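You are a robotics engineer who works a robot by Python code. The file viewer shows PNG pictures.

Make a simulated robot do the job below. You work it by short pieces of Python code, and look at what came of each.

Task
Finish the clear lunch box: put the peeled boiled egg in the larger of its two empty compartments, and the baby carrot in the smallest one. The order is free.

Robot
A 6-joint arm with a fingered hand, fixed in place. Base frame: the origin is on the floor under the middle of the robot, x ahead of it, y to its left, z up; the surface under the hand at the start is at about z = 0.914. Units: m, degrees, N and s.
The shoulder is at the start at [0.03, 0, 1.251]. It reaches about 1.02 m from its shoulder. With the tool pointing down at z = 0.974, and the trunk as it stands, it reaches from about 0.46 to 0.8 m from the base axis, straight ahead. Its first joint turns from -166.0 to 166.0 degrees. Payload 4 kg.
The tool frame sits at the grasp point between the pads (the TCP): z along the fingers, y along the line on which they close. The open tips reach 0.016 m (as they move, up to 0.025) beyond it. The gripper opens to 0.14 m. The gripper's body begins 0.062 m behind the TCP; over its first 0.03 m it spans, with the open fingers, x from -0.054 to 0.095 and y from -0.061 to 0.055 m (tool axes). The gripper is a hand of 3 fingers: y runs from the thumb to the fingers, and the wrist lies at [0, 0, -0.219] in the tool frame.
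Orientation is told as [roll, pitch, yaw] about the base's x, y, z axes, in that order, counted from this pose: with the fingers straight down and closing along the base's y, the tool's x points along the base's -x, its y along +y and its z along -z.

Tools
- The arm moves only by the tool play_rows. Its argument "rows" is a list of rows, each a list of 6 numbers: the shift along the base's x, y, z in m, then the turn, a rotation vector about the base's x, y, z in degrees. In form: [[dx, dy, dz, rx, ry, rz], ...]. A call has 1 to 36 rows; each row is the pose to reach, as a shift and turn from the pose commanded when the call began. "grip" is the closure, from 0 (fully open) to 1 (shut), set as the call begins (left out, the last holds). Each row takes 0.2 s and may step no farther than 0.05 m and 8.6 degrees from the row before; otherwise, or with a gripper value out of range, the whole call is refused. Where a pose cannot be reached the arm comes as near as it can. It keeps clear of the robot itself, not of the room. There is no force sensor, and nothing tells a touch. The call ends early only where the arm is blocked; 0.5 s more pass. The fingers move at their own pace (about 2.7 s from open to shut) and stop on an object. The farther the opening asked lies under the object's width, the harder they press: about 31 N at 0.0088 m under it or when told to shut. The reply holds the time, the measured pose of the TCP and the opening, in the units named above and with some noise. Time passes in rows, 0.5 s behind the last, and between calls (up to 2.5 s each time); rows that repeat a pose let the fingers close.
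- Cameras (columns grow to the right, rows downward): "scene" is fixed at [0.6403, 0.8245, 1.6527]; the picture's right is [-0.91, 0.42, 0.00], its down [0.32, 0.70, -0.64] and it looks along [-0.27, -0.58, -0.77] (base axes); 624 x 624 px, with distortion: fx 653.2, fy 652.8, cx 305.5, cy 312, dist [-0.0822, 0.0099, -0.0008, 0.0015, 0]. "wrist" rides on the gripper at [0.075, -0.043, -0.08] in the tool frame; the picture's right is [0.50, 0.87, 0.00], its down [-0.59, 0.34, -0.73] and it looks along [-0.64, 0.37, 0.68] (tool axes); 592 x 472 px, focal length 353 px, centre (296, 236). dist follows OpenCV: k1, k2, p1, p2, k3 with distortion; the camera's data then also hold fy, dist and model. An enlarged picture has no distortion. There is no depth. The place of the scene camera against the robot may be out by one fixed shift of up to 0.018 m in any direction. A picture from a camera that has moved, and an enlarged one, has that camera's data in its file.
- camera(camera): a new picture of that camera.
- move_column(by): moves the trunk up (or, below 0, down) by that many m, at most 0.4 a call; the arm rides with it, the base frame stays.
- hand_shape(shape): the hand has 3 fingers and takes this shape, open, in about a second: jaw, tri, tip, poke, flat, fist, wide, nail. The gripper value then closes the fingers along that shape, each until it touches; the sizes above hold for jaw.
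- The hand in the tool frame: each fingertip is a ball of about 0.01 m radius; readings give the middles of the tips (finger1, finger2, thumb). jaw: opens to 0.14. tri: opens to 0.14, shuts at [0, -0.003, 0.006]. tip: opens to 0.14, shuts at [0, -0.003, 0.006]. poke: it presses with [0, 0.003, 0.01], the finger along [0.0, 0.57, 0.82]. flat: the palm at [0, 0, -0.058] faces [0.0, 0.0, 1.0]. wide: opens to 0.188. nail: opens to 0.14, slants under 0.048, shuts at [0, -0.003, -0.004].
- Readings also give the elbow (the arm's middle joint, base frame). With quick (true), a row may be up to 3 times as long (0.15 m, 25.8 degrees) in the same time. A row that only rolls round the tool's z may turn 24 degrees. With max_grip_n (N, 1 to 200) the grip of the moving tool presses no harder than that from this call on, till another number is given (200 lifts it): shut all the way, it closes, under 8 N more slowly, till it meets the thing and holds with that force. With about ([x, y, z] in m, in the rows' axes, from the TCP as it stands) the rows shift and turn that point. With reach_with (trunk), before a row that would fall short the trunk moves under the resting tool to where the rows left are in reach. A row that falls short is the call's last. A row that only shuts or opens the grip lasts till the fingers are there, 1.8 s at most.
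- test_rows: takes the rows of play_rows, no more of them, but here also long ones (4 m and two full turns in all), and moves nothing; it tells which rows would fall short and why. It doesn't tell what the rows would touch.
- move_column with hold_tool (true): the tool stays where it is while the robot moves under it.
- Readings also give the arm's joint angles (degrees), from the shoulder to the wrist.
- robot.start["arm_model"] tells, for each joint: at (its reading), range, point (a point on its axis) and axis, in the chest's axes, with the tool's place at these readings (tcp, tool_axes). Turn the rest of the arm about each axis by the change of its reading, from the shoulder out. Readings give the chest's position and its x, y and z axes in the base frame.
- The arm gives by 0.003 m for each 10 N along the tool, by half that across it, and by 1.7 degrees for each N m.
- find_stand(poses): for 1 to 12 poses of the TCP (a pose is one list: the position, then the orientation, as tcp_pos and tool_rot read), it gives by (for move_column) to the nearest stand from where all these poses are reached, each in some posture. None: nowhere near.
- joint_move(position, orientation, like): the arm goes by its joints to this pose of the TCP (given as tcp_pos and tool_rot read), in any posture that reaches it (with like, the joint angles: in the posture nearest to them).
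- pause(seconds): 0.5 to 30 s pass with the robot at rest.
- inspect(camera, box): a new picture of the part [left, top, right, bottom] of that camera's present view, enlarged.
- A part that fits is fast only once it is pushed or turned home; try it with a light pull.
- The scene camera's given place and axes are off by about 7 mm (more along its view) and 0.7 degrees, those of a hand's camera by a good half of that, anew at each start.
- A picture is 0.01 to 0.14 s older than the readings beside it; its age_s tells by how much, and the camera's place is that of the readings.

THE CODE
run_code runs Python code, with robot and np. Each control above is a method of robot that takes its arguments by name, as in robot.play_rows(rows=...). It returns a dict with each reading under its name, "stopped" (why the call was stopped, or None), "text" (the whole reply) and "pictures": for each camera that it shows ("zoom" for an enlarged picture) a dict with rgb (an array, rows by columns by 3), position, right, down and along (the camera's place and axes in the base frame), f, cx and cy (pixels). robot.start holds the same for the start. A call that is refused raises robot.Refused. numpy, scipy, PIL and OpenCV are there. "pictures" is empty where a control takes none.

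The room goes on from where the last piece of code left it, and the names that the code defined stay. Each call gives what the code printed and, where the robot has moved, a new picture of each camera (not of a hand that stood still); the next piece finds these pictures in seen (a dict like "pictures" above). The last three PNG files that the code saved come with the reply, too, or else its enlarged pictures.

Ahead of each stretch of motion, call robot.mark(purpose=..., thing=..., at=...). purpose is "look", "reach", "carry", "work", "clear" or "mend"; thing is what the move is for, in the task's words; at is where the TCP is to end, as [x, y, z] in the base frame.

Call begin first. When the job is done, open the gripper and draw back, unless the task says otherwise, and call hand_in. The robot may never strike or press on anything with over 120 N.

Request:
begin()

```text
The code runs in /workdir/runs/start0.
time_s: 0.0
tcp_pos: [0.5691, 0.1375, 1.2106]
tool_rot: [0.0, 0.0, 0.0]
width: 0.1399
shape: jaw
fingertips: [[0.0699, 0.0397, 0.0055], [-0.0688, 0.0399, 0.0057], [0.0004, -0.0807, 0.0059]]
joint angles: [-14.3, 25.1, 0.0, 116.4, 0.0, 90.0, -75.7]
elbow: [0.1794, 0.039, 1.5785]
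trunk travel left (down, up): [-0.25, 0.34]
chest position: [-0.0009, 0.0009, 1.2507]
chest axes: [[1.0, 0.0004, -0.0002], [-0.0004, 1.0, -0.0001], [0.0002, 0.0001, 1.0]]
at 0 s; pictures: scene, wrist
```

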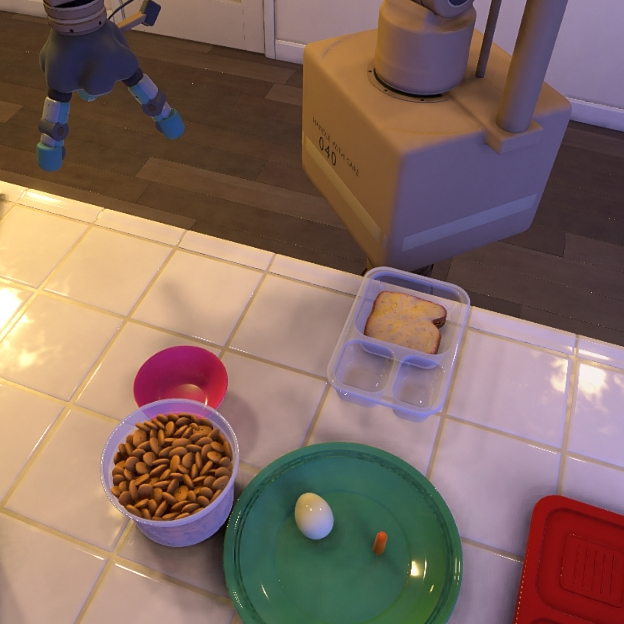

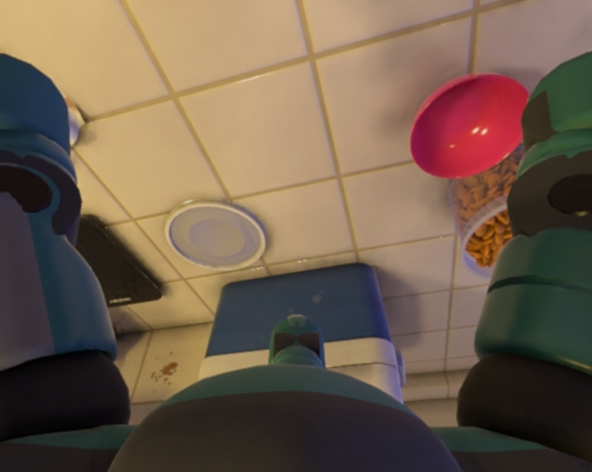

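```python
from PIL import Image
import json
s=robot.start
print(s.keys())
print(s['arm_model'])
for k,p in s['pictures'].items():
    print(k,{a:(b if a!='rgb' else b.shape) for a,b in p.items()})
r1=robot.inspect(camera='scene',box=[315,255,485,425])
r2=robot.inspect(camera='scene',box=[270,460,410,600])
for r in (r1,r2):
    print({a:(b if a!='rgb' else b.shape) for a,b in r['pictures']['zoom'].items()})
```

```text
dict_keys(['stopped', 'text', 'time_s', 'tcp_pos', 'tool_rot', 'width', 'shape', 'fingertips', 'joint angles', 'elbow', 'trunk travel left (down, up)', 'chest position', 'chest axes', 'pictures', 'arm_model'])
{'at': [-14.34, 25.1, 0.0, 116.38, 0.0, 90.0, -75.68], 'range': [[-164.0, 164.0], [-52.0, 84.0], [0.0, 0.0], [28.0, 167.0], [-164.0, 164.0], [-115.0, 115.0], [-172.0, 172.0]], 'point': [[0.0297, -0.0001, -0.1654], [0.0297, -0.0001, 0.0003], [0.0746, 0.0113, 0.0992], [0.1792, 0.0381, 0.3299], [0.4709, 0.1127, 0.1807], [0.5678, 0.1374, 0.1807], [0.5678, 0.1374, 0.1157]], 'axis': [[0.0002, 0.0001, -1.0], [0.0, 0.0, 0.0], [0.0, 0.0, 0.0], [0.0, 0.0, 0.0], [0.9688, 0.2477, 0.0002], [-0.2477, 0.9688, 0.0], [0.0003, 0.0001, -1.0]], 'slides': [False, False, False, False, False, False, False], 'tcp': [0.5678, 0.1375, -0.0383], 'tool_axes': [[-1.0, -0.0004, -0.0003], [-0.0003, 1.0, 0.0001], [0.0003, 0.0001, -1.0]]}
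scene {'position': array([0.6403, 0.8245, 1.6527]), 'right': array([-0.9078,  0.4195,  0.    ]), 'down': array([ 0.3212,  0.6951, -0.6431]), 'along': array([-0.2698, -0.5838, -0.7657]), 'f': 653.2, 'cx': 305.5, 'cy': 312.0, 'fy': 652.8, 'dist': array([-0.0822,  0.0099, -0.0008,  0.0015,  0.    ]), 'model': 'radial', 'age_s': 0.052, 'rgb': (624, 624, 3)}
wrist {'position': array([0.4941, 0.0942, 1.2913]), 'right': array([-5.005e-01,  8.658e-01, -3.000e-04]), 'down': array([0.5883, 0.3404, 0.7334]), 'along': array([ 0.635 ,  0.3668, -0.6797]), 'f': 352.8, 'cx': 296.0, 'cy': 236.0, 'age_s': 0.056, 'rgb': (472, 592, 3)}
{'position': array([0.6403, 0.8245, 1.6527]), 'right': array([-0.9078,  0.4195,  0.    ]), 'down': array([ 0.3212,  0.6951, -0.6431]), 'along': array([-0.2698, -0.5838, -0.7657]), 'f': 2378.8, 'cx': -34.6, 'cy': 208.5, 'age_s': 0.052, 'rgb': (624, 624, 3)}
{'position': array([0.6403, 0.8245, 1.6527]), 'right': array([-0.9078,  0.4195,  0.    ]), 'down': array([ 0.3212,  0.6951, -0.6431]), 'along': array([-0.2698, -0.5838, -0.7657]), 'f': 2813.7, 'cx': 161.4, 'cy': -641.2, 'age_s': 0.052, 'rgb': (624, 624, 3)}
at 0 s; pictures: 002_zoom.png, 003_zoom.png
```

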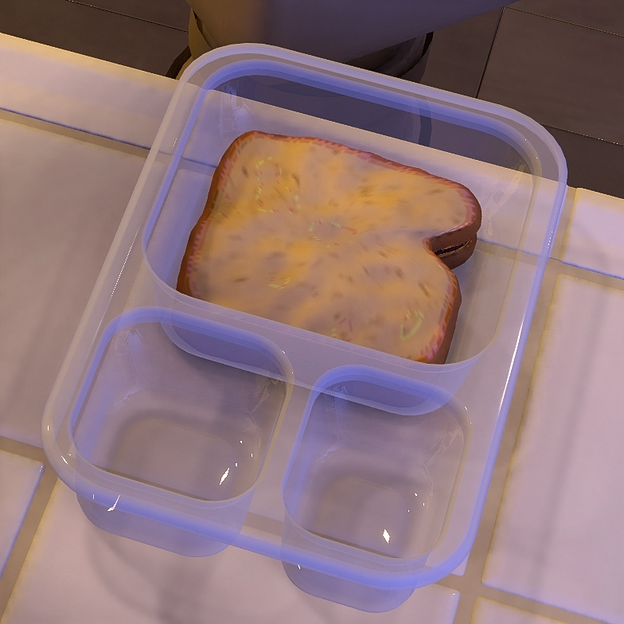

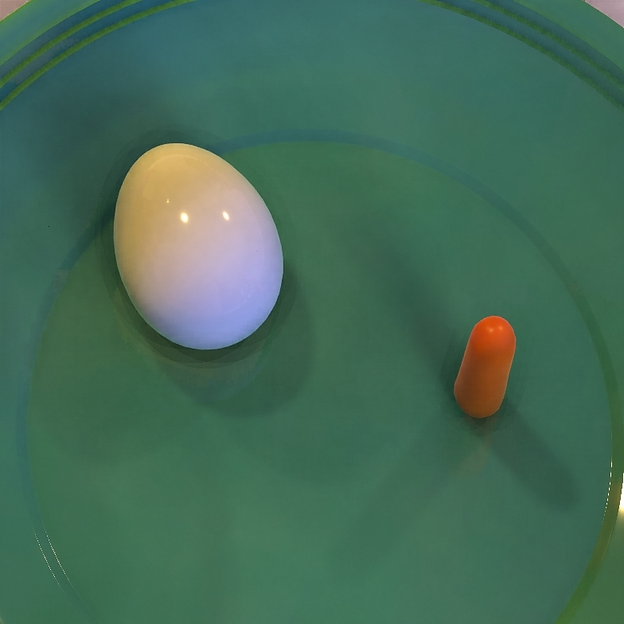

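```python
import cv2
def ray(p,u,v):
    if 'dist' in p and p.get('dist') is not None and np.any(np.array(p['dist'])!=0):
        K=np.array([[p['f'],0,p['cx']],[0,p.get('fy',p['f']),p['cy']],[0,0,1]])
        x,y=cv2.undistortPoints(np.array([[[u,v]]],float),K,np.array(p['dist'],float))[0,0]
    else:
        x=(u-p['cx'])/p['f'];y=(v-p['cy'])/p['f']
    d=np.array(p['along'])+x*np.array(p['right'])+y*np.array(p['down'])
    return np.array(p['position']),d/np.linalg.norm(d)
def onz(p,u,v,z):
    o,d=ray(p,u,v);return o+d*(z-o[2])/d[2]
def proj(p,P):
    q=np.array(P)-p['position'];x=q@p['right'];y=q@p['down'];z=q@p['along']
    if 'dist' in p and p.get('dist') is not None and np.any(np.array(p['dist'])!=0):
        K=np.array([[p['f'],0,p['cx']],[0,p.get('fy',p['f']),p['cy']],[0,0,1]])
        return cv2.projectPoints(np.array([[x,y,z]]),np.zeros(3),np.zeros(3),K,np.array(p['dist'],float))[0][0,0]
    return np.array([p['cx']+p['f']*x/z,p['cy']+p['f']*y/z])
np.set_printoptions(precision=4,suppress=True)
zb=r1['pictures']['zoom'];ze=r2['pictures']['zoom'];sc=s['pictures']['scene'];w0=s['pictures']['wrist']
print('egg',onz(ze,198,247,0.94),onz(ze,165,145,0.94),onz(ze,220,348,0.94))
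print('carrot',onz(ze,478,395,0.925),onz(ze,494,338,0.925),onz(ze,494,338,0.96))
for z in (0.914,0.96,0.97):
  print(z,'L',[onz(zb,*q,z) for q in [(130,315),(290,362),(240,505),(68,450),(180,408)]])
  print(z,'S',[onz(zb,*q,z) for q in [(325,372),(470,410),(425,565),(280,515),(378,465)]])
print('floor L',onz(zb,165,500,0.915),'S',onz(zb,355,555,0.915))
print('bowl',onz(sc,181,380,0.96),'tub',onz(sc,170,463,1.02),'plate',onz(sc,343,555,0.935))
r3=robot.inspect(camera='scene',box=[330,490,434,594])
r4=robot.inspect(camera='scene',box=[320,320,450,450])
r5=robot.inspect(camera='scene',box=[80,324,480,624])
```

```text
egg [0.5077 0.5604 0.94  ] [0.5037 0.5312 0.94  ] [0.514  0.5869 0.94  ]
carrot [0.4562 0.6208 0.925 ] [0.4452 0.6095 0.925 ] [0.4546 0.6199 0.96  ]
0.914 L [array([0.3444, 0.3376, 0.914 ]), array([0.299 , 0.3837, 0.914 ]), array([0.3481, 0.4326, 0.914 ]), array([0.3946, 0.3844, 0.914 ]), array([0.3476, 0.385 , 0.914 ])]
0.914 S [array([0.2892, 0.3934, 0.914 ]), array([0.2484, 0.4319, 0.914 ]), array([0.3001, 0.483 , 0.914 ]), array([0.3369, 0.4425, 0.914 ]), array([0.293 , 0.4387, 0.914 ])]
0.96 L [array([0.3628, 0.3679, 0.96  ]), array([0.3203, 0.4111, 0.96  ]), array([0.3663, 0.457 , 0.96  ]), array([0.4099, 0.4118, 0.96  ]), array([0.3658, 0.4124, 0.96  ])]
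0.96 S [array([0.3111, 0.4203, 0.96  ]), array([0.2728, 0.4563, 0.96  ]), array([0.3213, 0.5042, 0.96  ]), array([0.3558, 0.4663, 0.96  ]), array([0.3146, 0.4627, 0.96  ])]
0.97 L [array([0.3668, 0.3745, 0.97  ]), array([0.3249, 0.4171, 0.97  ]), array([0.3703, 0.4623, 0.97  ]), array([0.4133, 0.4177, 0.97  ]), array([0.3698, 0.4183, 0.97  ])]
0.97 S [array([0.3158, 0.4261, 0.97  ]), array([0.2781, 0.4616, 0.97  ]), array([0.3259, 0.5089, 0.97  ]), array([0.3599, 0.4715, 0.97  ]), array([0.3193, 0.468 , 0.97  ])]
floor L [0.3725 0.4197 0.915 ] S [0.3212 0.4692 0.915 ]
bowl [0.5885 0.3327 0.96  ] tub [0.6371 0.4726 1.02  ] plate [0.497  0.6127 0.935 ]
at 0 s; pictures: 004_zoom.png, 005_zoom.png, 006_zoom.png
```

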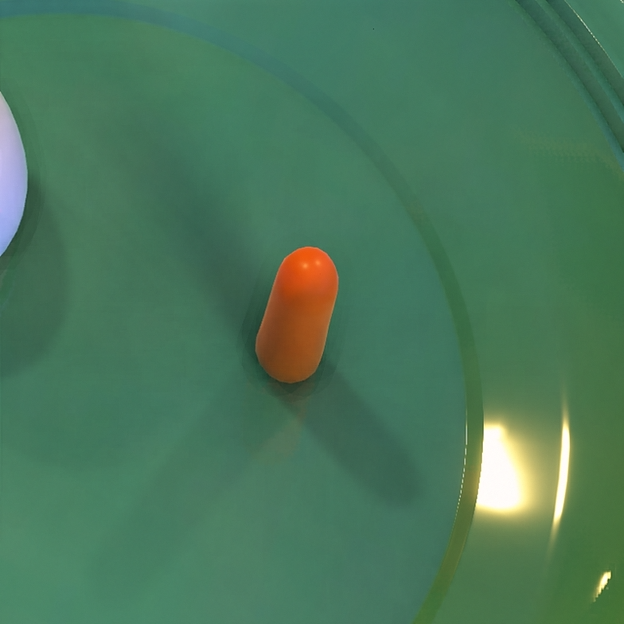

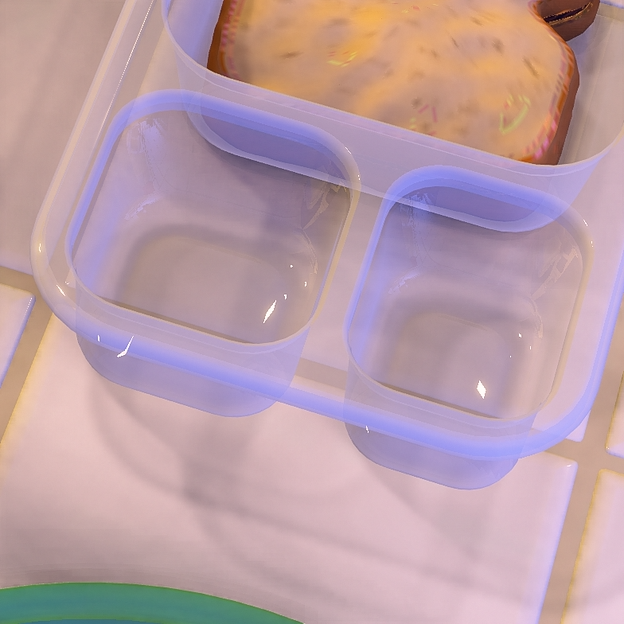

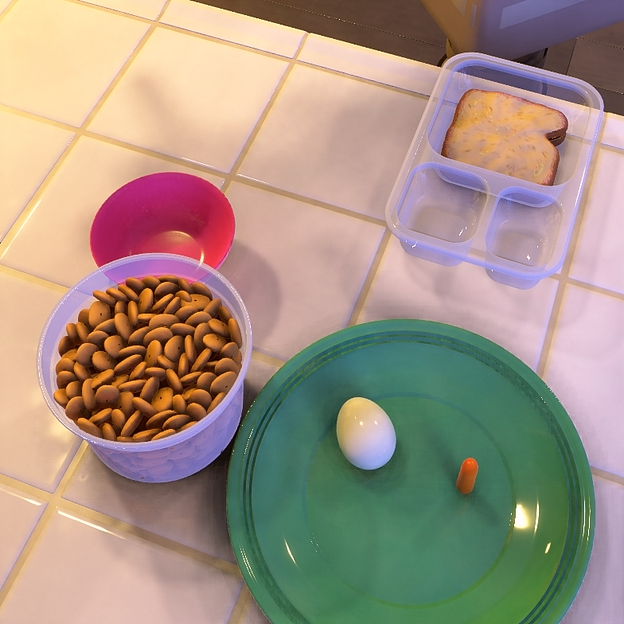

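```python
r6=robot.inspect(camera='scene',box=[10,0,200,190])
from scipy.spatial.transform import Rotation as Rot
R0=np.diag([-1.,1,-1])
def Rtool(rpy): return Rot.from_euler('xyz',rpy,degrees=True).as_matrix()@R0
for t in s['fingertips']:
    P=np.array(s['tcp_pos'])+Rtool(s['tool_rot'])@np.array(t)
    print(P,proj(r6['pictures']['zoom'],P),proj(w0,P))
print(robot.test_rows(rows=[[-0.04,0.2,-0.04,0,0,70],[-0.061,0.423,-0.17,0,0,80],[-0.061,0.423,-0.275,0,0,80],[-0.2,0.28,-0.23,0,0,45],[-0.113,0.483,-0.25,0,0,45],[-0.25,0.33,-0.25,0,0,45]])['text'])
```

```text
[0.4992 0.1772 1.2051] [569.9329 450.5025] [561.0968 113.7818]
[0.6379 0.1774 1.2049] [196.5609 547.7051] [296.1731 332.8245]
[0.5687 0.0568 1.2047] [310.4189 333.1523] [ 30.2323 112.6112]
every row is in reach
fingertips at the last pose, as now bent (base frame): [[0.241, 0.447, 0.956], [0.339, 0.545, 0.956], [0.375, 0.411, 0.956]]
at 0 s; pictures: scene, wrist, 007_zoom.png
```

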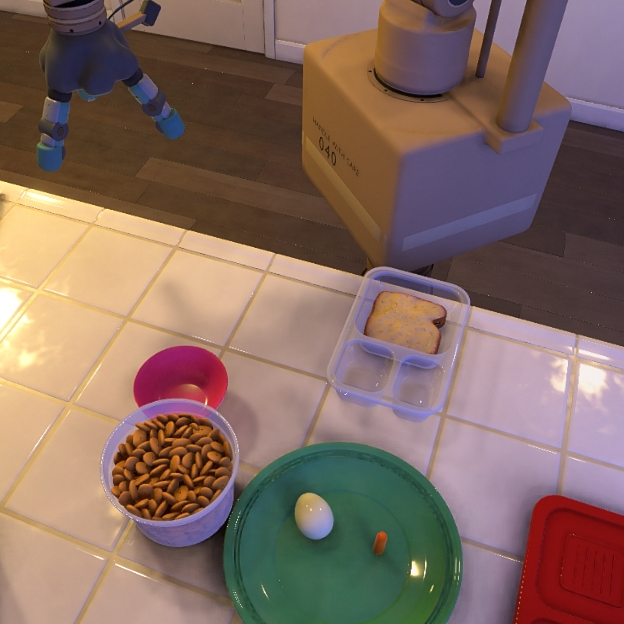

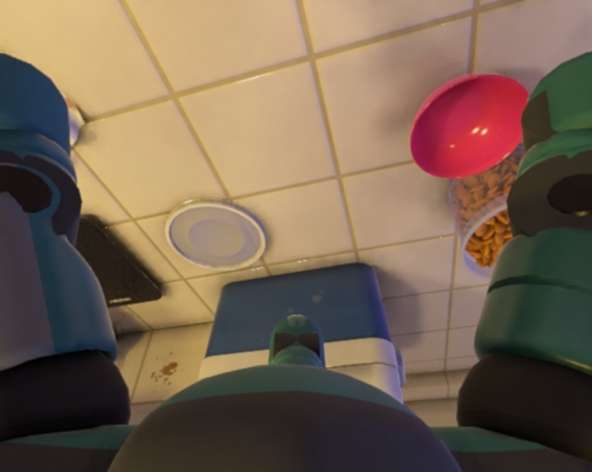

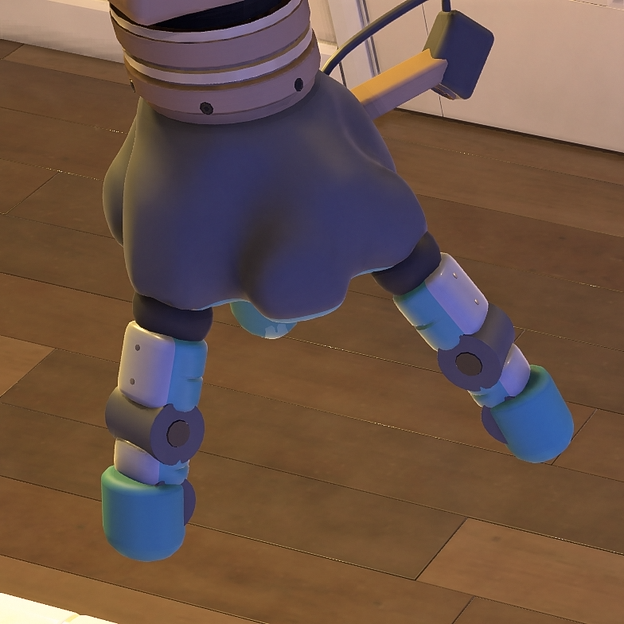

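```python
for q in [(175,96),(312,57),(340,177),(476,12),(229,201),(356,251)]: print('w',q,onz(w0,*q,0.914))
for q in [(224,347),(127,319),(38,291),(68,403),(268,272),(178,246),(92,224),(329,380),(442,414)]: print('s',q,onz(sc,*q,0.914))
def ortho(p,z,x0,x1,y0,y1,res=0.001,shift=(0,0,0)):
    xs=np.arange(x0,x1,res);ys=np.arange(y1,y0,-res)
    X,Y=np.meshgrid(xs,ys);P=np.stack([X,Y,np.full_like(X,z)],-1)-(p['position']+np.array(shift))
    x=P@p['right']/(P@p['along']);y=P@p['down']/(P@p['along'])
    if p.get('dist') is not None:
        k1,k2,p1,p2,k3=p['dist'];r=x*x+y*y;f=1+k1*r+k2*r*r
        x,y=x*f+2*p1*x*y+p2*(r+2*x*x),y*f+p1*(r+2*y*y)+2*p2*x*y
    return cv2.remap(np.ascontiguousarray(p['rgb']),(p['cx']+p['f']*x).astype('f4'),(p['cy']+p.get('fy',p['f'])*y).astype('f4'),cv2.INTER_CUBIC)
a=ortho(sc,0.914,0.35,0.95,-0.1,0.6);b=ortho(w0,0.914,0.35,0.95,-0.1,0.6)
Image.fromarray(np.hstack([a,b,(a//2+b//2)])).save('o.png')
```

```text
w (175, 96) [0.7169 0.0688 0.914 ]
w (312, 57) [0.6067 0.1779 0.914 ]
w (340, 177) [0.7171 0.2907 0.914 ]
w (476, 12) [0.4961 0.2893 0.914 ]
w (229, 201) [0.8309 0.1787 0.914 ]
w (356, 251) [0.8285 0.4017 0.914 ]
s (224, 347) [0.512  0.2717 0.914 ]
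s (127, 319) [0.6246 0.1632 0.914 ]
s (38, 291) [0.737  0.0499 0.914 ]
s (68, 403) [0.7357 0.2725 0.914 ]
s (268, 272) [0.3989 0.1628 0.914 ]
s (178, 246) [0.5091 0.0476 0.914 ]
s (92, 224) [ 0.6258 -0.0658  0.914 ]
s (329, 380) [0.4017 0.3843 0.914 ]
s (442, 414) [0.2909 0.4951 0.914 ]
at 0 s; pictures: o.png
```

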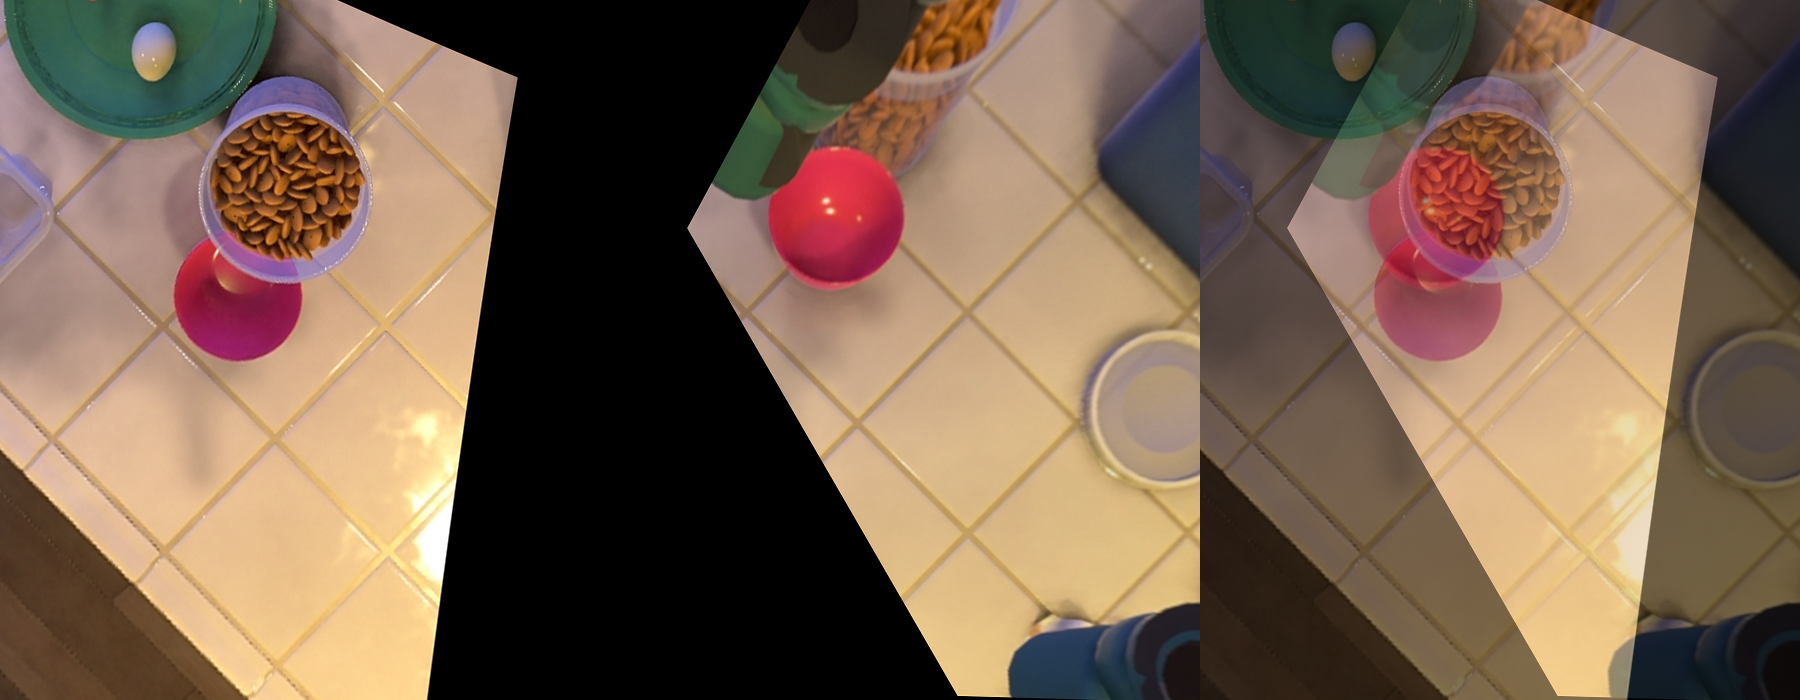

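```python
from scipy.interpolate import PchipInterpolator
cmd={'p':np.array(s['tcp_pos'],float),'r':np.array([0.,0,0])}
def mkrows(wps,vmax=0.04,wmax=8.0,n=None,hold=0):
    # wps: list of (pos, rpy); smooth path with eased ends
    P=[np.r_[cmd['p'],cmd['r']]]+[np.r_[np.array(p,float),np.array(r,float)] for p,r in wps]
    P=np.array(P)
    d=np.maximum(np.linalg.norm(np.diff(P[:,:3],axis=0),axis=1)/vmax,np.linalg.norm(np.diff(P[:,3:],axis=0),axis=1)/wmax)
    t=np.r_[0,np.cumsum(np.maximum(d,1e-3))]
    f=PchipInterpolator(t,P,axis=0)
    N=n or int(np.ceil(t[-1]))+2
    while True:
        w=np.ones(N)
        if N>=4: w[0]=w[-1]=0.4; w[1]=w[-2]=0.8
        Q=f(np.cumsum(w)/w.sum()*t[-1])
        D=np.diff(np.vstack([P[0],Q]),axis=0)
        if np.linalg.norm(D[:,:3],axis=1).max()<0.049 and np.linalg.norm(D[:,3:],axis=1).max()<8.4: break
        N+=1
    Rc=Rot.from_euler('xyz',cmd['r'],degrees=True)
    rows=[list(map(float,np.r_[q[:3]-cmd['p'],(Rot.from_euler('xyz',q[3:],degrees=True)*Rc.inv()).as_rotvec(degrees=True)])) for q in Q]
    return rows+[rows[-1]]*hold,P[-1]
def go(wps,vmax=0.04,wmax=8.0,n=None,hold=0,**kw):
    rows,end=mkrows(wps,vmax,wmax,n,hold)
    r=robot.play_rows(rows=rows,**kw)
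    cmd['p']=end[:3].copy();cmd['r']=end[3:].copy()
    print(len(rows),'rows; cmd',end);print(r['text'])
    return r
robot.mark(purpose='reach',thing='peeled boiled egg',at=[0.49,0.577,0.947])
r=go([([0.49,0.31,1.16],[0,0,60])])
```

```text
10 rows; cmd [ 0.49  0.31  1.16  0.    0.   60.  ]
time_s: 2.5
tcp_pos: [0.4889, 0.3104, 1.1607]
tool_rot: [0.0, -0.1, 60.1]
width: 0.1399
shape: jaw
fingertips: [[0.0699, 0.0397, 0.0055], [-0.0688, 0.0399, 0.0057], [0.0004, -0.0807, 0.0059]]
joint angles: [-34.1, 28.9, 0.0, 124.3, 0.0, 89.9, -116.1]
elbow: [0.1761, 0.1011, 1.5698]
joints allow a turn about the tool's z of: [280.0, -50.0]
trunk travel left (down, up): [-0.25, 0.34]
chest position: [-0.001, 0.0007, 1.2507]
chest axes: [[1.0, 0.0, -0.0002], [0.0, 1.0, 0.0001], [0.0002, -0.0001, 1.0]]
at 2 s; pictures: scene, wrist
```

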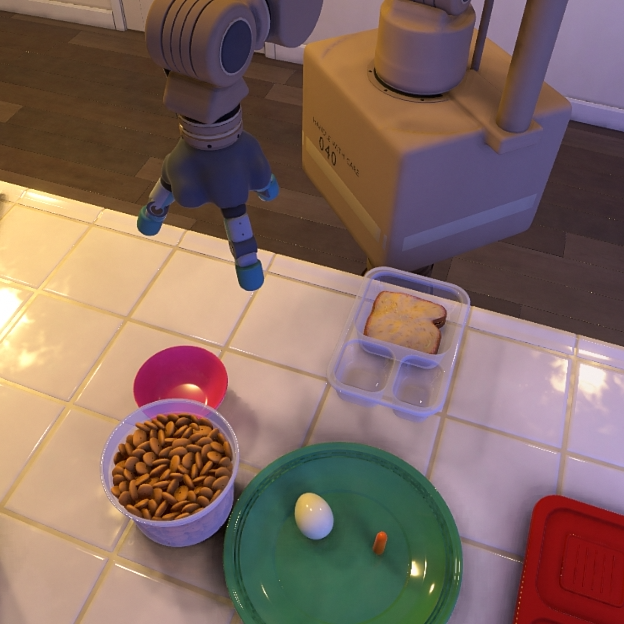

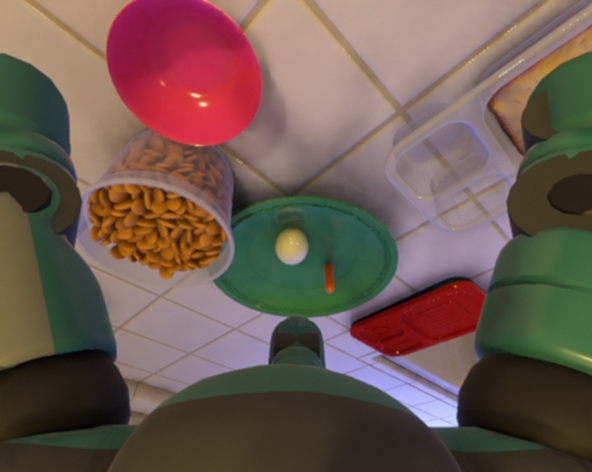

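```python
w1=seen['wrist'];sc1=seen['scene']
wa=robot.inspect(camera='wrist',box=[255,205,365,305])['pictures']['zoom']
wb=robot.inspect(camera='wrist',box=[375,90,535,245])['pictures']['zoom']
sa=robot.inspect(camera='scene',box=[120,130,300,310])['pictures']['zoom']
for p in (wa,wb,sa): print({a:(b if a!='rgb' else b.shape) for a,b in p.items()})
```

```text
{'position': array([0.4894, 0.2244, 1.2405]), 'right': array([-1.    , -0.0035, -0.0011]), 'down': array([-0.0031,  0.6792,  0.734 ]), 'along': array([-0.0018,  0.734 , -0.6792]), 'f': 1665.2, 'cx': 229.9, 'cy': 146.3, 'age_s': 0.049, 'rgb': (472, 592, 3)}
{'position': array([0.4894, 0.2244, 1.2405]), 'right': array([-1.    , -0.0035, -0.0011]), 'down': array([-0.0031,  0.6792,  0.734 ]), 'along': array([-0.0018,  0.734 , -0.6792]), 'f': 1074.4, 'cx': -188.2, 'cy': 444.6, 'age_s': 0.049, 'rgb': (472, 592, 3)}
{'position': array([0.6403, 0.8245, 1.6527]), 'right': array([-0.9078,  0.4195,  0.    ]), 'down': array([ 0.3212,  0.6951, -0.6431]), 'along': array([-0.2698, -0.5838, -0.7657]), 'f': 2231.1, 'cx': 642.7, 'cy': 630.4, 'age_s': 0.079, 'rgb': (624, 624, 3)}
at 2 s; pictures: 012_zoom.png, 013_zoom.png, 014_zoom.png
```

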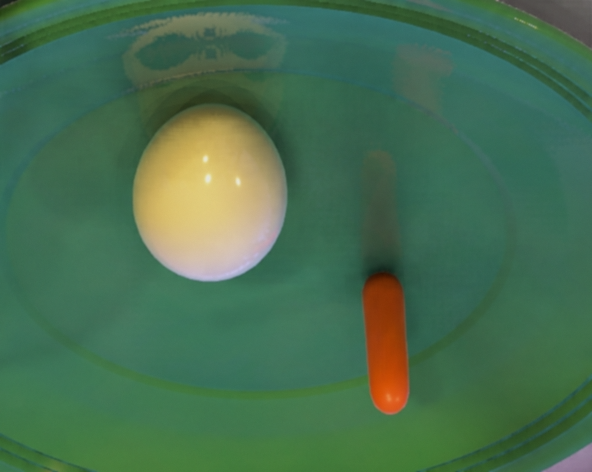

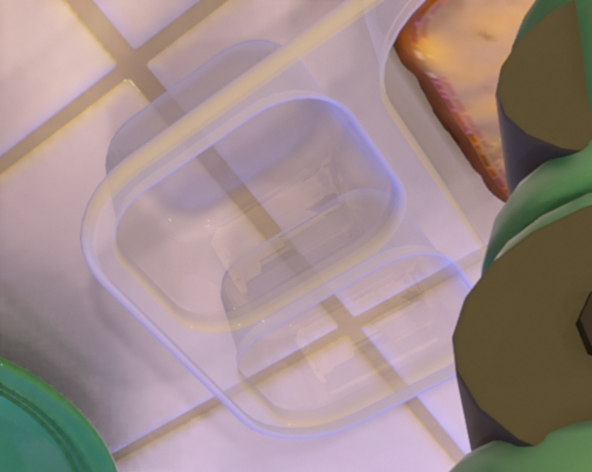

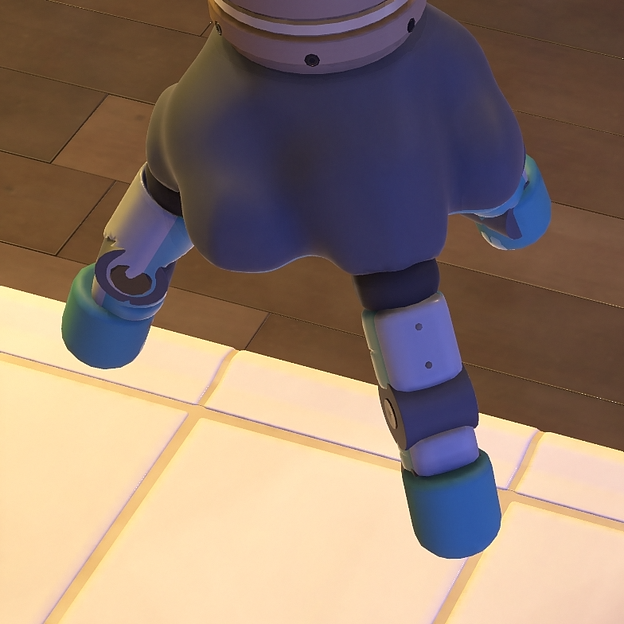

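```python
from scipy.optimize import least_squares
from scipy.ndimage import map_coordinates, gaussian_filter
def refine(p,guess,z=0.914,R=0.022):
    res=0.0005
    im=ortho(p,z,guess[0]-0.04,guess[0]+0.04,guess[1]-0.04,guess[1]+0.04,res).astype(float)
    g=gaussian_filter(im[...,2]*1.0+im[...,0]*0.3,1.0)
    g=g/gaussian_filter(g,12)
    out=[]
    A=[np.radians(45),np.radians(135)]
    for a in A:
        d=np.array([np.cos(a),np.sin(a)]);n=np.array([-d[1],d[0]])
        offs=np.arange(-0.012,0.012,0.0001);ts=np.r_[np.arange(-R,-0.006,0.001),np.arange(0.006,R,0.001)]
        Q=offs[:,None,None]*n+ts[None,:,None]*d
        v=map_coordinates(g,[(0.04-Q[...,1])/res,(Q[...,0]+0.04)/res],order=1).mean(1)
        v=gaussian_filter(v,15)
        out.append(n*offs[np.argmin(v)])
    c=np.array(guess[:2])+out[0]+out[1]
    return c,proj(p,[c[0],c[1],z])
# grid index (i along 45deg, j along 135deg) relative to crossing at about (0.496,0.289)
def gp(i,j,o=(0.496,0.289),pitch=0.157): return np.array(o)+pitch*(i*np.array([.7071,.7071])+j*np.array([-.7071,.7071]))
obs=[]
for name,p,lst,sh in [('w0',w0,[(0,0),(0,-1),(0,-2),(1,-1),(1,-2)],(0,0)),('w1',w1,[(0,1),(1,1)],(0,0)),('s',sc,[(0,0),(0,-1),(0,-2),(1,-1),(-1,0),(0,1),(0,2),(2,0),(-1,-1),(0,3)],(0.017,-0.017))]:
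    for ij in lst:
        g=gp(*ij)+np.array(sh);c,uv=refine(p,g);print(name,ij,c,c-g,uv);obs.append((name,ij,uv))
```

```text
code7:8: RuntimeWarning: invalid value encountered in divide
  g=g/gaussian_filter(g,12)
w0 (0, 0) [0.4798 0.2896] [-0.0162  0.0006] [491.1369  -5.7088]
w0 (0, -1) [0.6067 0.178 ] [-0.0003  0.    ] [312.0142  57.0647]
w0 (0, -2) [0.7172 0.0678] [-0.0008  0.0008] [173.9472  95.7146]
w0 (1, -1) [0.7168 0.289 ] [-0.0013  0.    ] [339.1002 176.2994]
w0 (1, -2) [0.8264 0.1786] [-0.0027  0.0006] [230.0586 198.8126]
w1 (0, 1) [0.3861 0.3959] [ 0.0011 -0.0041] [400.5128 111.4079]
w1 (1, 1) [0.4956 0.5078] [-0.0004 -0.0032] [290.3531 197.2945]
s (0, 0) [0.5122 0.2748] [-0.0008  0.0028] [224.5907 348.6237]
s (0, -1) [0.6245 0.1628] [0.0005 0.0018] [126.9958 318.7433]
s (0, -2) [0.7315 0.0494] [-0.0035 -0.0006] [ 41.4452 289.6317]
s (1, -1) [0.7346 0.2765] [-0.0004  0.0045] [ 69.3783 405.0664]
s (-1, 0) [0.401 0.161] [-0.001  0.   ] [266.3098 271.5968]
s (0, 1) [0.4003 0.3866] [-0.0017  0.0035] [330.6698 380.8393]
s (0, 2) [0.2904 0.4983] [-0.0006  0.0042] [443.67   415.7225]
s (2, 0) [0.7326 0.5012] [-0.0024  0.0072] [113.2741 557.3352]
s (-1, -1) [0.5132 0.0485] [ 0.0002 -0.0015] [175.7585 247.0652]
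s (0, 3) [0.1801 0.6093] [0.0001 0.0042] [563.8775 451.8505]
at 2 s; pictures: none, as the robot has not moved
```

```python
obs=[o for o in obs if not(o[0]=='w0' and o[1]==(0,0)) and not (o[0]=='s' and o[1]==(0,-2))]
cams={'w0':w0,'w1':w1,'s':sc}
def corr(p,x,kind):
    q=dict(p);M=np.array([p['right'],p['down'],p['along']]).T
    k=x[0:6] if kind=='s' else x[6:12]
    q['position']=p['position']+M@k[:3]
    M2=M@Rot.from_rotvec(k[3:]).as_matrix()
    q['right'],q['down'],q['along']=M2.T
    return q
def blob(p,fn):
    m=fn(p['rgb'].astype(int)).astype('u1');m=cv2.morphologyEx(m,cv2.MORPH_OPEN,np.ones((3,3)))
    cs,_=cv2.findContours(m,cv2.RETR_EXTERNAL,cv2.CHAIN_APPROX_NONE);c=max(cs,key=cv2.contourArea);return c[:,0].astype(float)
eggf=lambda a:(a[...,0]>100)&(a[...,0]>a[...,1]-12)&(a[...,1]>0.62*a[...,0])&(a[...,0]+a[...,1]>215)
ce_s=blob(ze,eggf);ce_w=blob(wa,eggf)
print(cv2.fitEllipse(ce_s.astype('f4')),cv2.fitEllipse(ce_w.astype('f4')))
zc=r3['pictures']['zoom']
pts={'egg':[('s',ze,cv2.fitEllipse(ce_s.astype('f4'))[0]),('w',wa,cv2.fitEllipse(ce_w.astype('f4'))[0])],
     'ctop':[('s',zc,(309,276)),('w',wa,(390,395))],
     'cbot':[('s',zc,(289,349)),('w',wa,(384,294))],
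     'x01':[('w',wb,(131,64))],'x02':[('w',wb,(347,326))]}
extra=[('w',wb,(0,1),(131,64)),('w',wb,(0,2),(347,326))]
tips=[]
for st,p,uvs in [(s,r6['pictures']['zoom'],{0:(535,421),1:(143,520)}),(r,sa,{1:(455,516),2:(104,330)})]:
    for i,uv in uvs.items(): tips.append((p,np.array(st['tcp_pos'])+Rtool(st['tool_rot'])@np.array(st['fingertips'][i]),uv))
names=['egg','ctop','cbot']
def G(x,ij):
    a=x[14];return np.r_[x[12:14]+x[15]*ij[0]*np.array([np.cos(a),np.sin(a)])+x[16]*ij[1]*np.array([-np.sin(a),np.cos(a)]),x[17]]
def res(x):
    e=[x[0:3]/0.012,x[3:6]/np.radians(0.5),x[6:9]/0.003,x[9:12]/np.radians(0.3),[(x[17]-0.913)/0.002],[(x[15]-x[16])/0.001]]
    for n,ij,uv in obs: e.append((proj(corr(cams[n],x,n[0]),G(x,ij))-uv)/0.7)
    for k,p,ij,uv in extra: e.append((proj(corr(p,x,k),G(x,ij))-uv)/2)
    for p,P,uv in tips: e.append((proj(corr(p,x,'s'),P)-uv)/8)
    for i,n in enumerate(names):
        for k,p,uv in pts[n]: e.append((proj(corr(p,x,k),x[18+3*i:21+3*i])-uv)/3)
    return np.concatenate(e)
x0=np.r_[np.zeros(12),0.496,0.289,np.pi/4,0.157,0.157,0.914,0.49,0.577,0.94,0.438,0.638,0.965,0.438,0.638,0.925]
sol=least_squares(res,x0,x_scale=0.01,loss='soft_l1');X=sol.x
print(X[:3],np.degrees(X[3:6]),X[6:9],np.degrees(X[9:12]),X[12:18]);print(X[18:].reshape(-1,3));print(np.round(res(X),1))
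S=lambda p:corr(p,X,'s');W=lambda p:corr(p,X,'w')
zb2=r4['pictures']['zoom']
ims=[]
for z in (0.96,0.97,0.98):
    ims.append(np.vstack([ortho(S(zb2),z,0.24,0.42,0.37,0.55,0.0004),ortho(W(wb),z,0.24,0.42,0.37,0.55,0.0004)]))
Image.fromarray(np.hstack(ims)).save('o.png')
```

```text
((193.12904357910156, 237.21905517578125), (159.8750762939453, 187.76454162597656), 155.29110717773438) ((208.99533081054688, 196.76858520507812), (151.24913024902344, 165.29159545898438), 3.5528440475463867)
[ 0.004  -0.0046  0.008 ] [-0.6232  0.7989 -0.3064] [-0.0004 -0.0006  0.0029] [ 0.0594 -0.0664 -0.0378] [0.4975 0.2874 0.7891 0.156  0.1558 0.9117]
[[0.495  0.5661 0.9416]
 [0.443  0.6278 0.9634]
 [0.4429 0.6282 0.9262]]
[ 0.3 -0.4  0.7 -1.2  1.6 -0.6 -0.1 -0.2  1.   0.2 -0.2 -0.1 -0.6  0.2
 -0.  -0.3  0.3  0.2 -0.1 -0.2  0.   0.7  0.3  0.1 -0.3 -0.9  0.4  0.2
  0.1 -0.4 -0.7 -0.3  0.2  0.6  0.1  0.6  0.6 -0.1 -0.5 -0.3  0.   0.
 -0.2 -0.5 -0.2  0.7  0.2 -0.4 -0.9  1.   0.2  0.7 -0.7  0.2  0.3  0.3
 -0.1  0.   0.1  0.   0.  -0.  -0.  -0.   0.3 -0.1 -0.5 -0.1]
at 2 s; pictures: o.png
```

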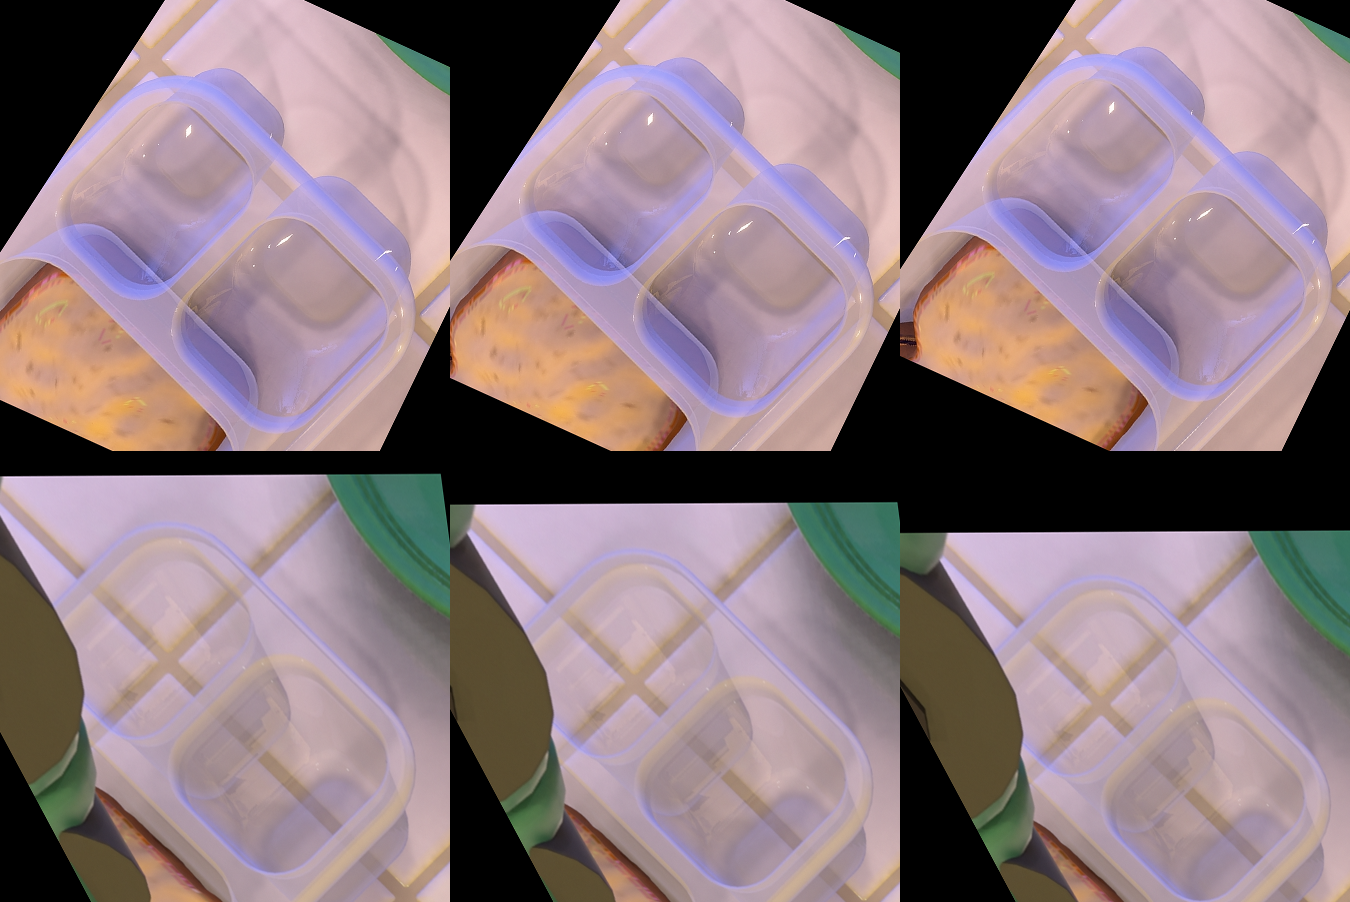

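```python
eggf=lambda a:(a[...,0]>a[...,1]-14)&(a[...,0]>70)&(a[...,1]>0.62*a[...,0])&(a[...,2]>25)
ce_s=blob(ze,eggf);ce_w=blob(wa,eggf)
es=cv2.fitEllipse(cv2.convexHull(ce_s.astype('f4')));ew=cv2.fitEllipse(cv2.convexHull(ce_w.astype('f4')));print(es,ew)
pts['egg']=[('s',ze,(198,247)),('w',wa,(210,192))]
sol=least_squares(res,X,x_scale=0.01,loss='soft_l1');X=sol.x;print(X[18:].reshape(-1,3))
E=X[18:21]
def ortho2(p,z,c,ang,half,res):
    t=np.arange(-half,half,res);U,V=np.meshgrid(t,-t);a=np.radians(ang)
    P=np.stack([c[0]+U*np.cos(a)-V*np.sin(a),c[1]+U*np.sin(a)+V*np.cos(a),np.full_like(U,z)],-1)-p['position']
    x=P@p['right']/(P@p['along']);y=P@p['down']/(P@p['along'])
    im=cv2.remap(np.ascontiguousarray(p['rgb']),(p['cx']+p['f']*x).astype('f4'),(p['cy']+p['f']*y).astype('f4'),cv2.INTER_CUBIC)
    n=len(t)
    for k in np.arange(-half,half+1e-9,0.01):
        i=int(round((k+half)/res));
        cv2.line(im,(i,n//2-4),(i,n//2+4),(255,0,0),1);cv2.line(im,(n//2-4,i),(n//2+4,i),(255,0,0),1)
    return im
Image.fromarray(np.hstack([ortho2(S(zb2),0.961,(0.3276,0.4474),-45,0.08,0.0002),ortho2(W(wb),0.961,(0.3276,0.4474),-45,0.08,0.0002)])).save('o.png')
Image.fromarray(np.hstack([ortho2(S(ze),E[2],E,0,0.05,0.0002),ortho2(W(wa),E[2],E,0,0.05,0.0002)])).save('o2.png')
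```

```text
((193.9245147705078, 242.35995483398438), (160.6754913330078, 201.2086944580078), 158.17825317382812) ((209.12754821777344, 193.86279296875), (151.5032196044922, 173.92425537109375), 1.7529207468032837)
[[0.4945 0.5677 0.9384]
 [0.443  0.6277 0.9634]
 [0.4429 0.6281 0.9262]]
at 2 s; pictures: o.png, o2.png
```

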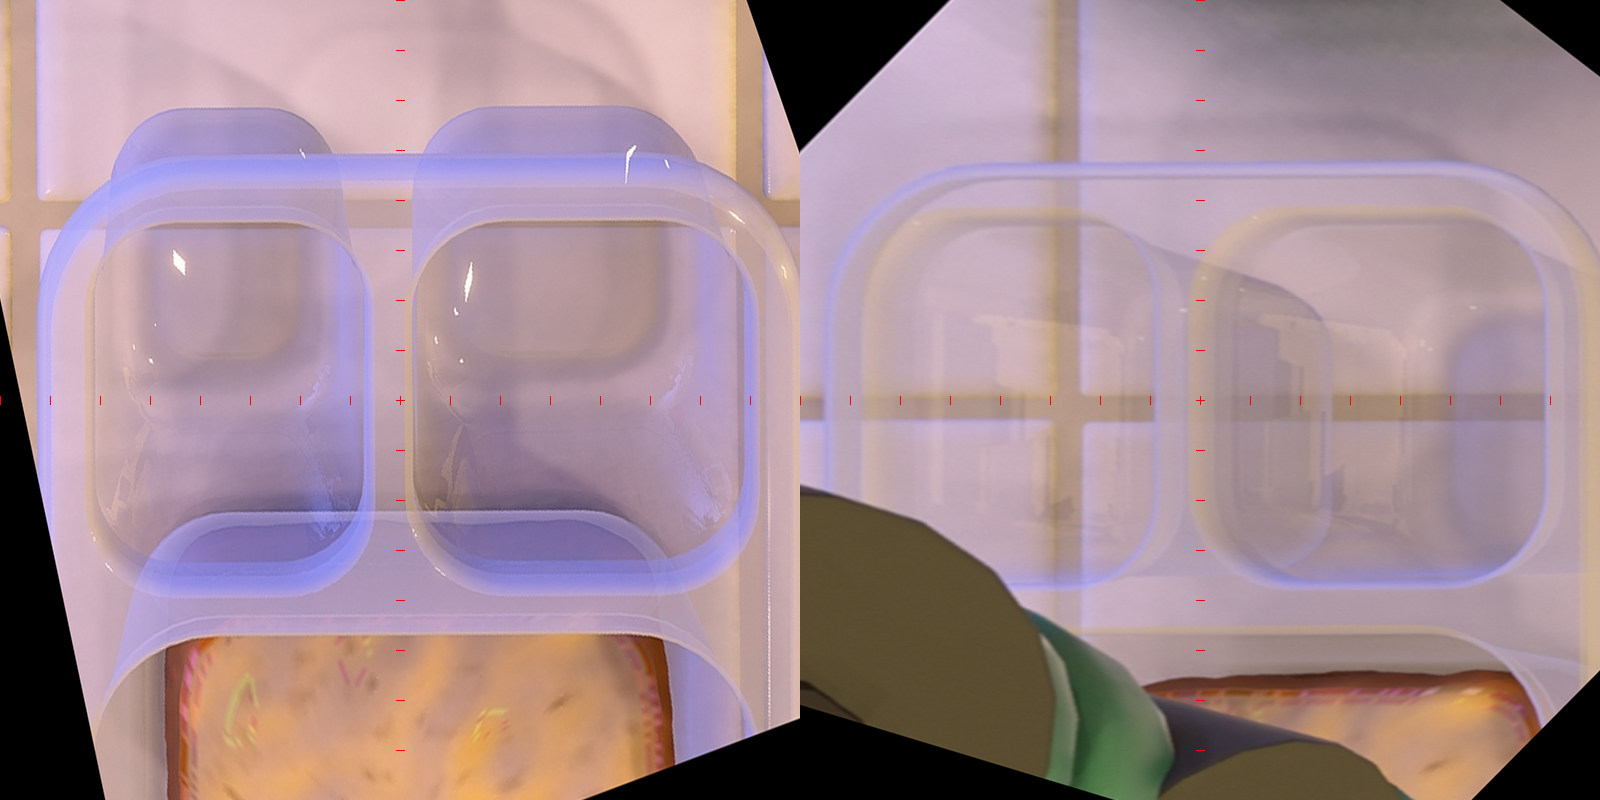

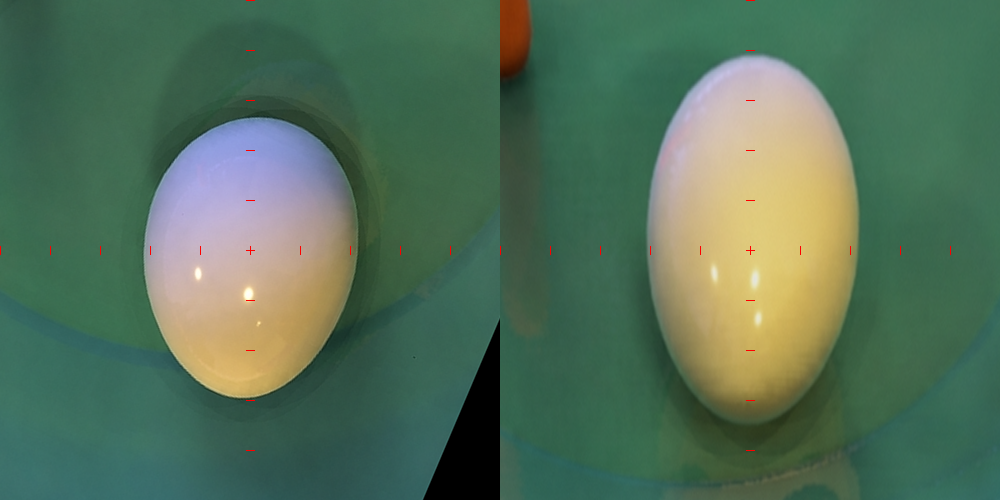

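```python
def tri(*rays):
    A=np.zeros((3,3));b=np.zeros(3)
    for o,d in rays: M=np.eye(3)-np.outer(d,d);A+=M;b+=M@o
    return np.linalg.solve(A,b)
T=tri(ray(S(sc),170,462),ray(W(w1),158,233));print('tub top',T,np.linalg.norm(onz(S(sc),239,455,T[2])-T))
robot.mark(purpose='reach',thing='peeled boiled egg',at=[0.4947,0.570,0.953])
r=go([([0.492,0.52,1.08],[0,0,59]),([0.4947,0.570,0.995],[0,0,58])],grip=0.5)
```

```text
tub top [0.6222 0.4727 1.0062] 0.07418337630572035
11 rows; cmd [ 0.4947  0.57    0.995   0.      0.     58.    ]
time_s: 5.3
tcp_pos: [0.4963, 0.5706, 0.9967]
tool_rot: [-0.2, 0.0, 58.0]
width: 0.07
shape: jaw
fingertips: [[0.0396, 0.0226, 0.0044], [-0.0392, 0.0223, 0.0047], [-0.0005, -0.0449, 0.0057]]
joint angles: [-50.8, 69.6, 0.0, 118.9, -0.2, 90.0, -97.1]
elbow: [0.2474, 0.2667, 1.3812]
joints allow a turn about the tool's z of: [270.0, -70.0]
trunk travel left (down, up): [-0.25, 0.34]
chest position: [-0.001, 0.0011, 1.2507]
chest axes: [[1.0, 0.0, -0.0002], [0.0, 1.0, -0.0003], [0.0002, 0.0003, 1.0]]
at 5 s; pictures: scene, wrist
```

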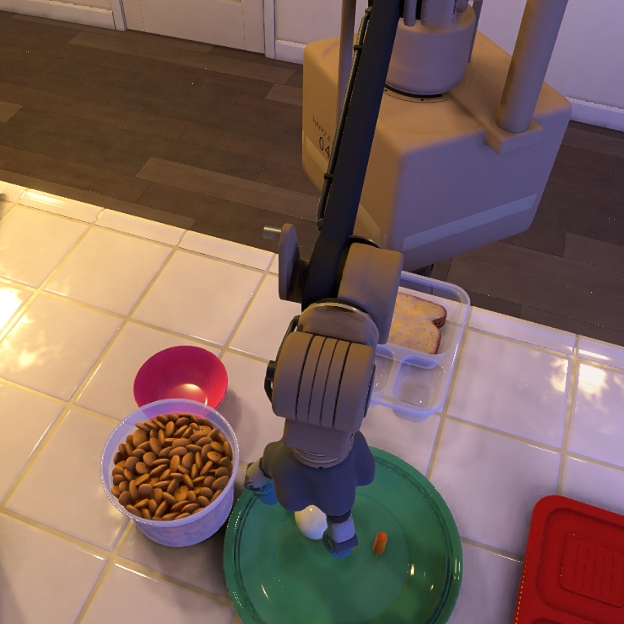

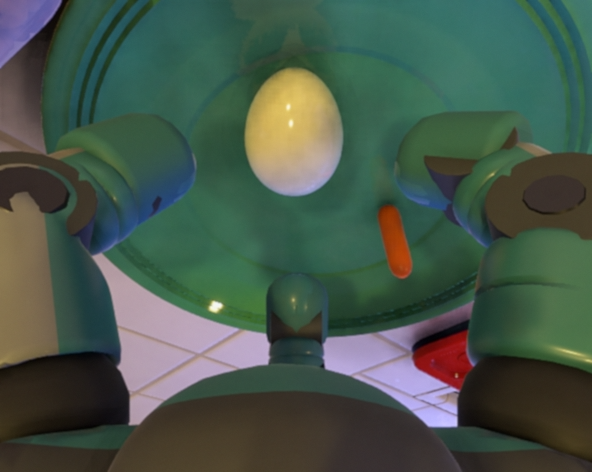

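```python
w2=seen['wrist'];st2=r
wc=robot.inspect(camera='wrist',box=[200,50,480,290])['pictures']['zoom']
sb=robot.inspect(camera='scene',box=[235,440,405,590])['pictures']['zoom']
ce2=blob(wc,eggf);e2=cv2.fitEllipse(cv2.convexHull(ce2.astype('f4')));print(e2)
for n,i in (('egg',18),('ctop',21),('cbot',24)): print(n,proj(W(wc),X[i:i+3]))
for t in r['fingertips']:
    P=np.array(r['tcp_pos'])+Rtool(r['tool_rot'])@np.array(t);print(P,proj(W(w2),P),proj(S(sb),P))
print(w2['position'],wc['position'])
```

```text
((204.17752075195312, 162.34288024902344), (190.13059997558594, 251.15354919433594), 0.6416939496994019)
egg [219.068  172.4312]
ctop [427.0126 426.5594]
cbot [400.535  326.6573]
[0.4562 0.549  0.9922] [434.3957 178.2509] [381.596  136.9629]
[0.4982 0.6157 0.9919] [295.9415 304.7922] [355.8287 395.1736]
[0.5347 0.5472 0.9912] [161.9832 178.2278] [139.938  237.0598]
[0.4926 0.4831 1.0755] [0.4926 0.4831 1.0755]
at 5 s; pictures: 017_zoom.png, 018_zoom.png
```

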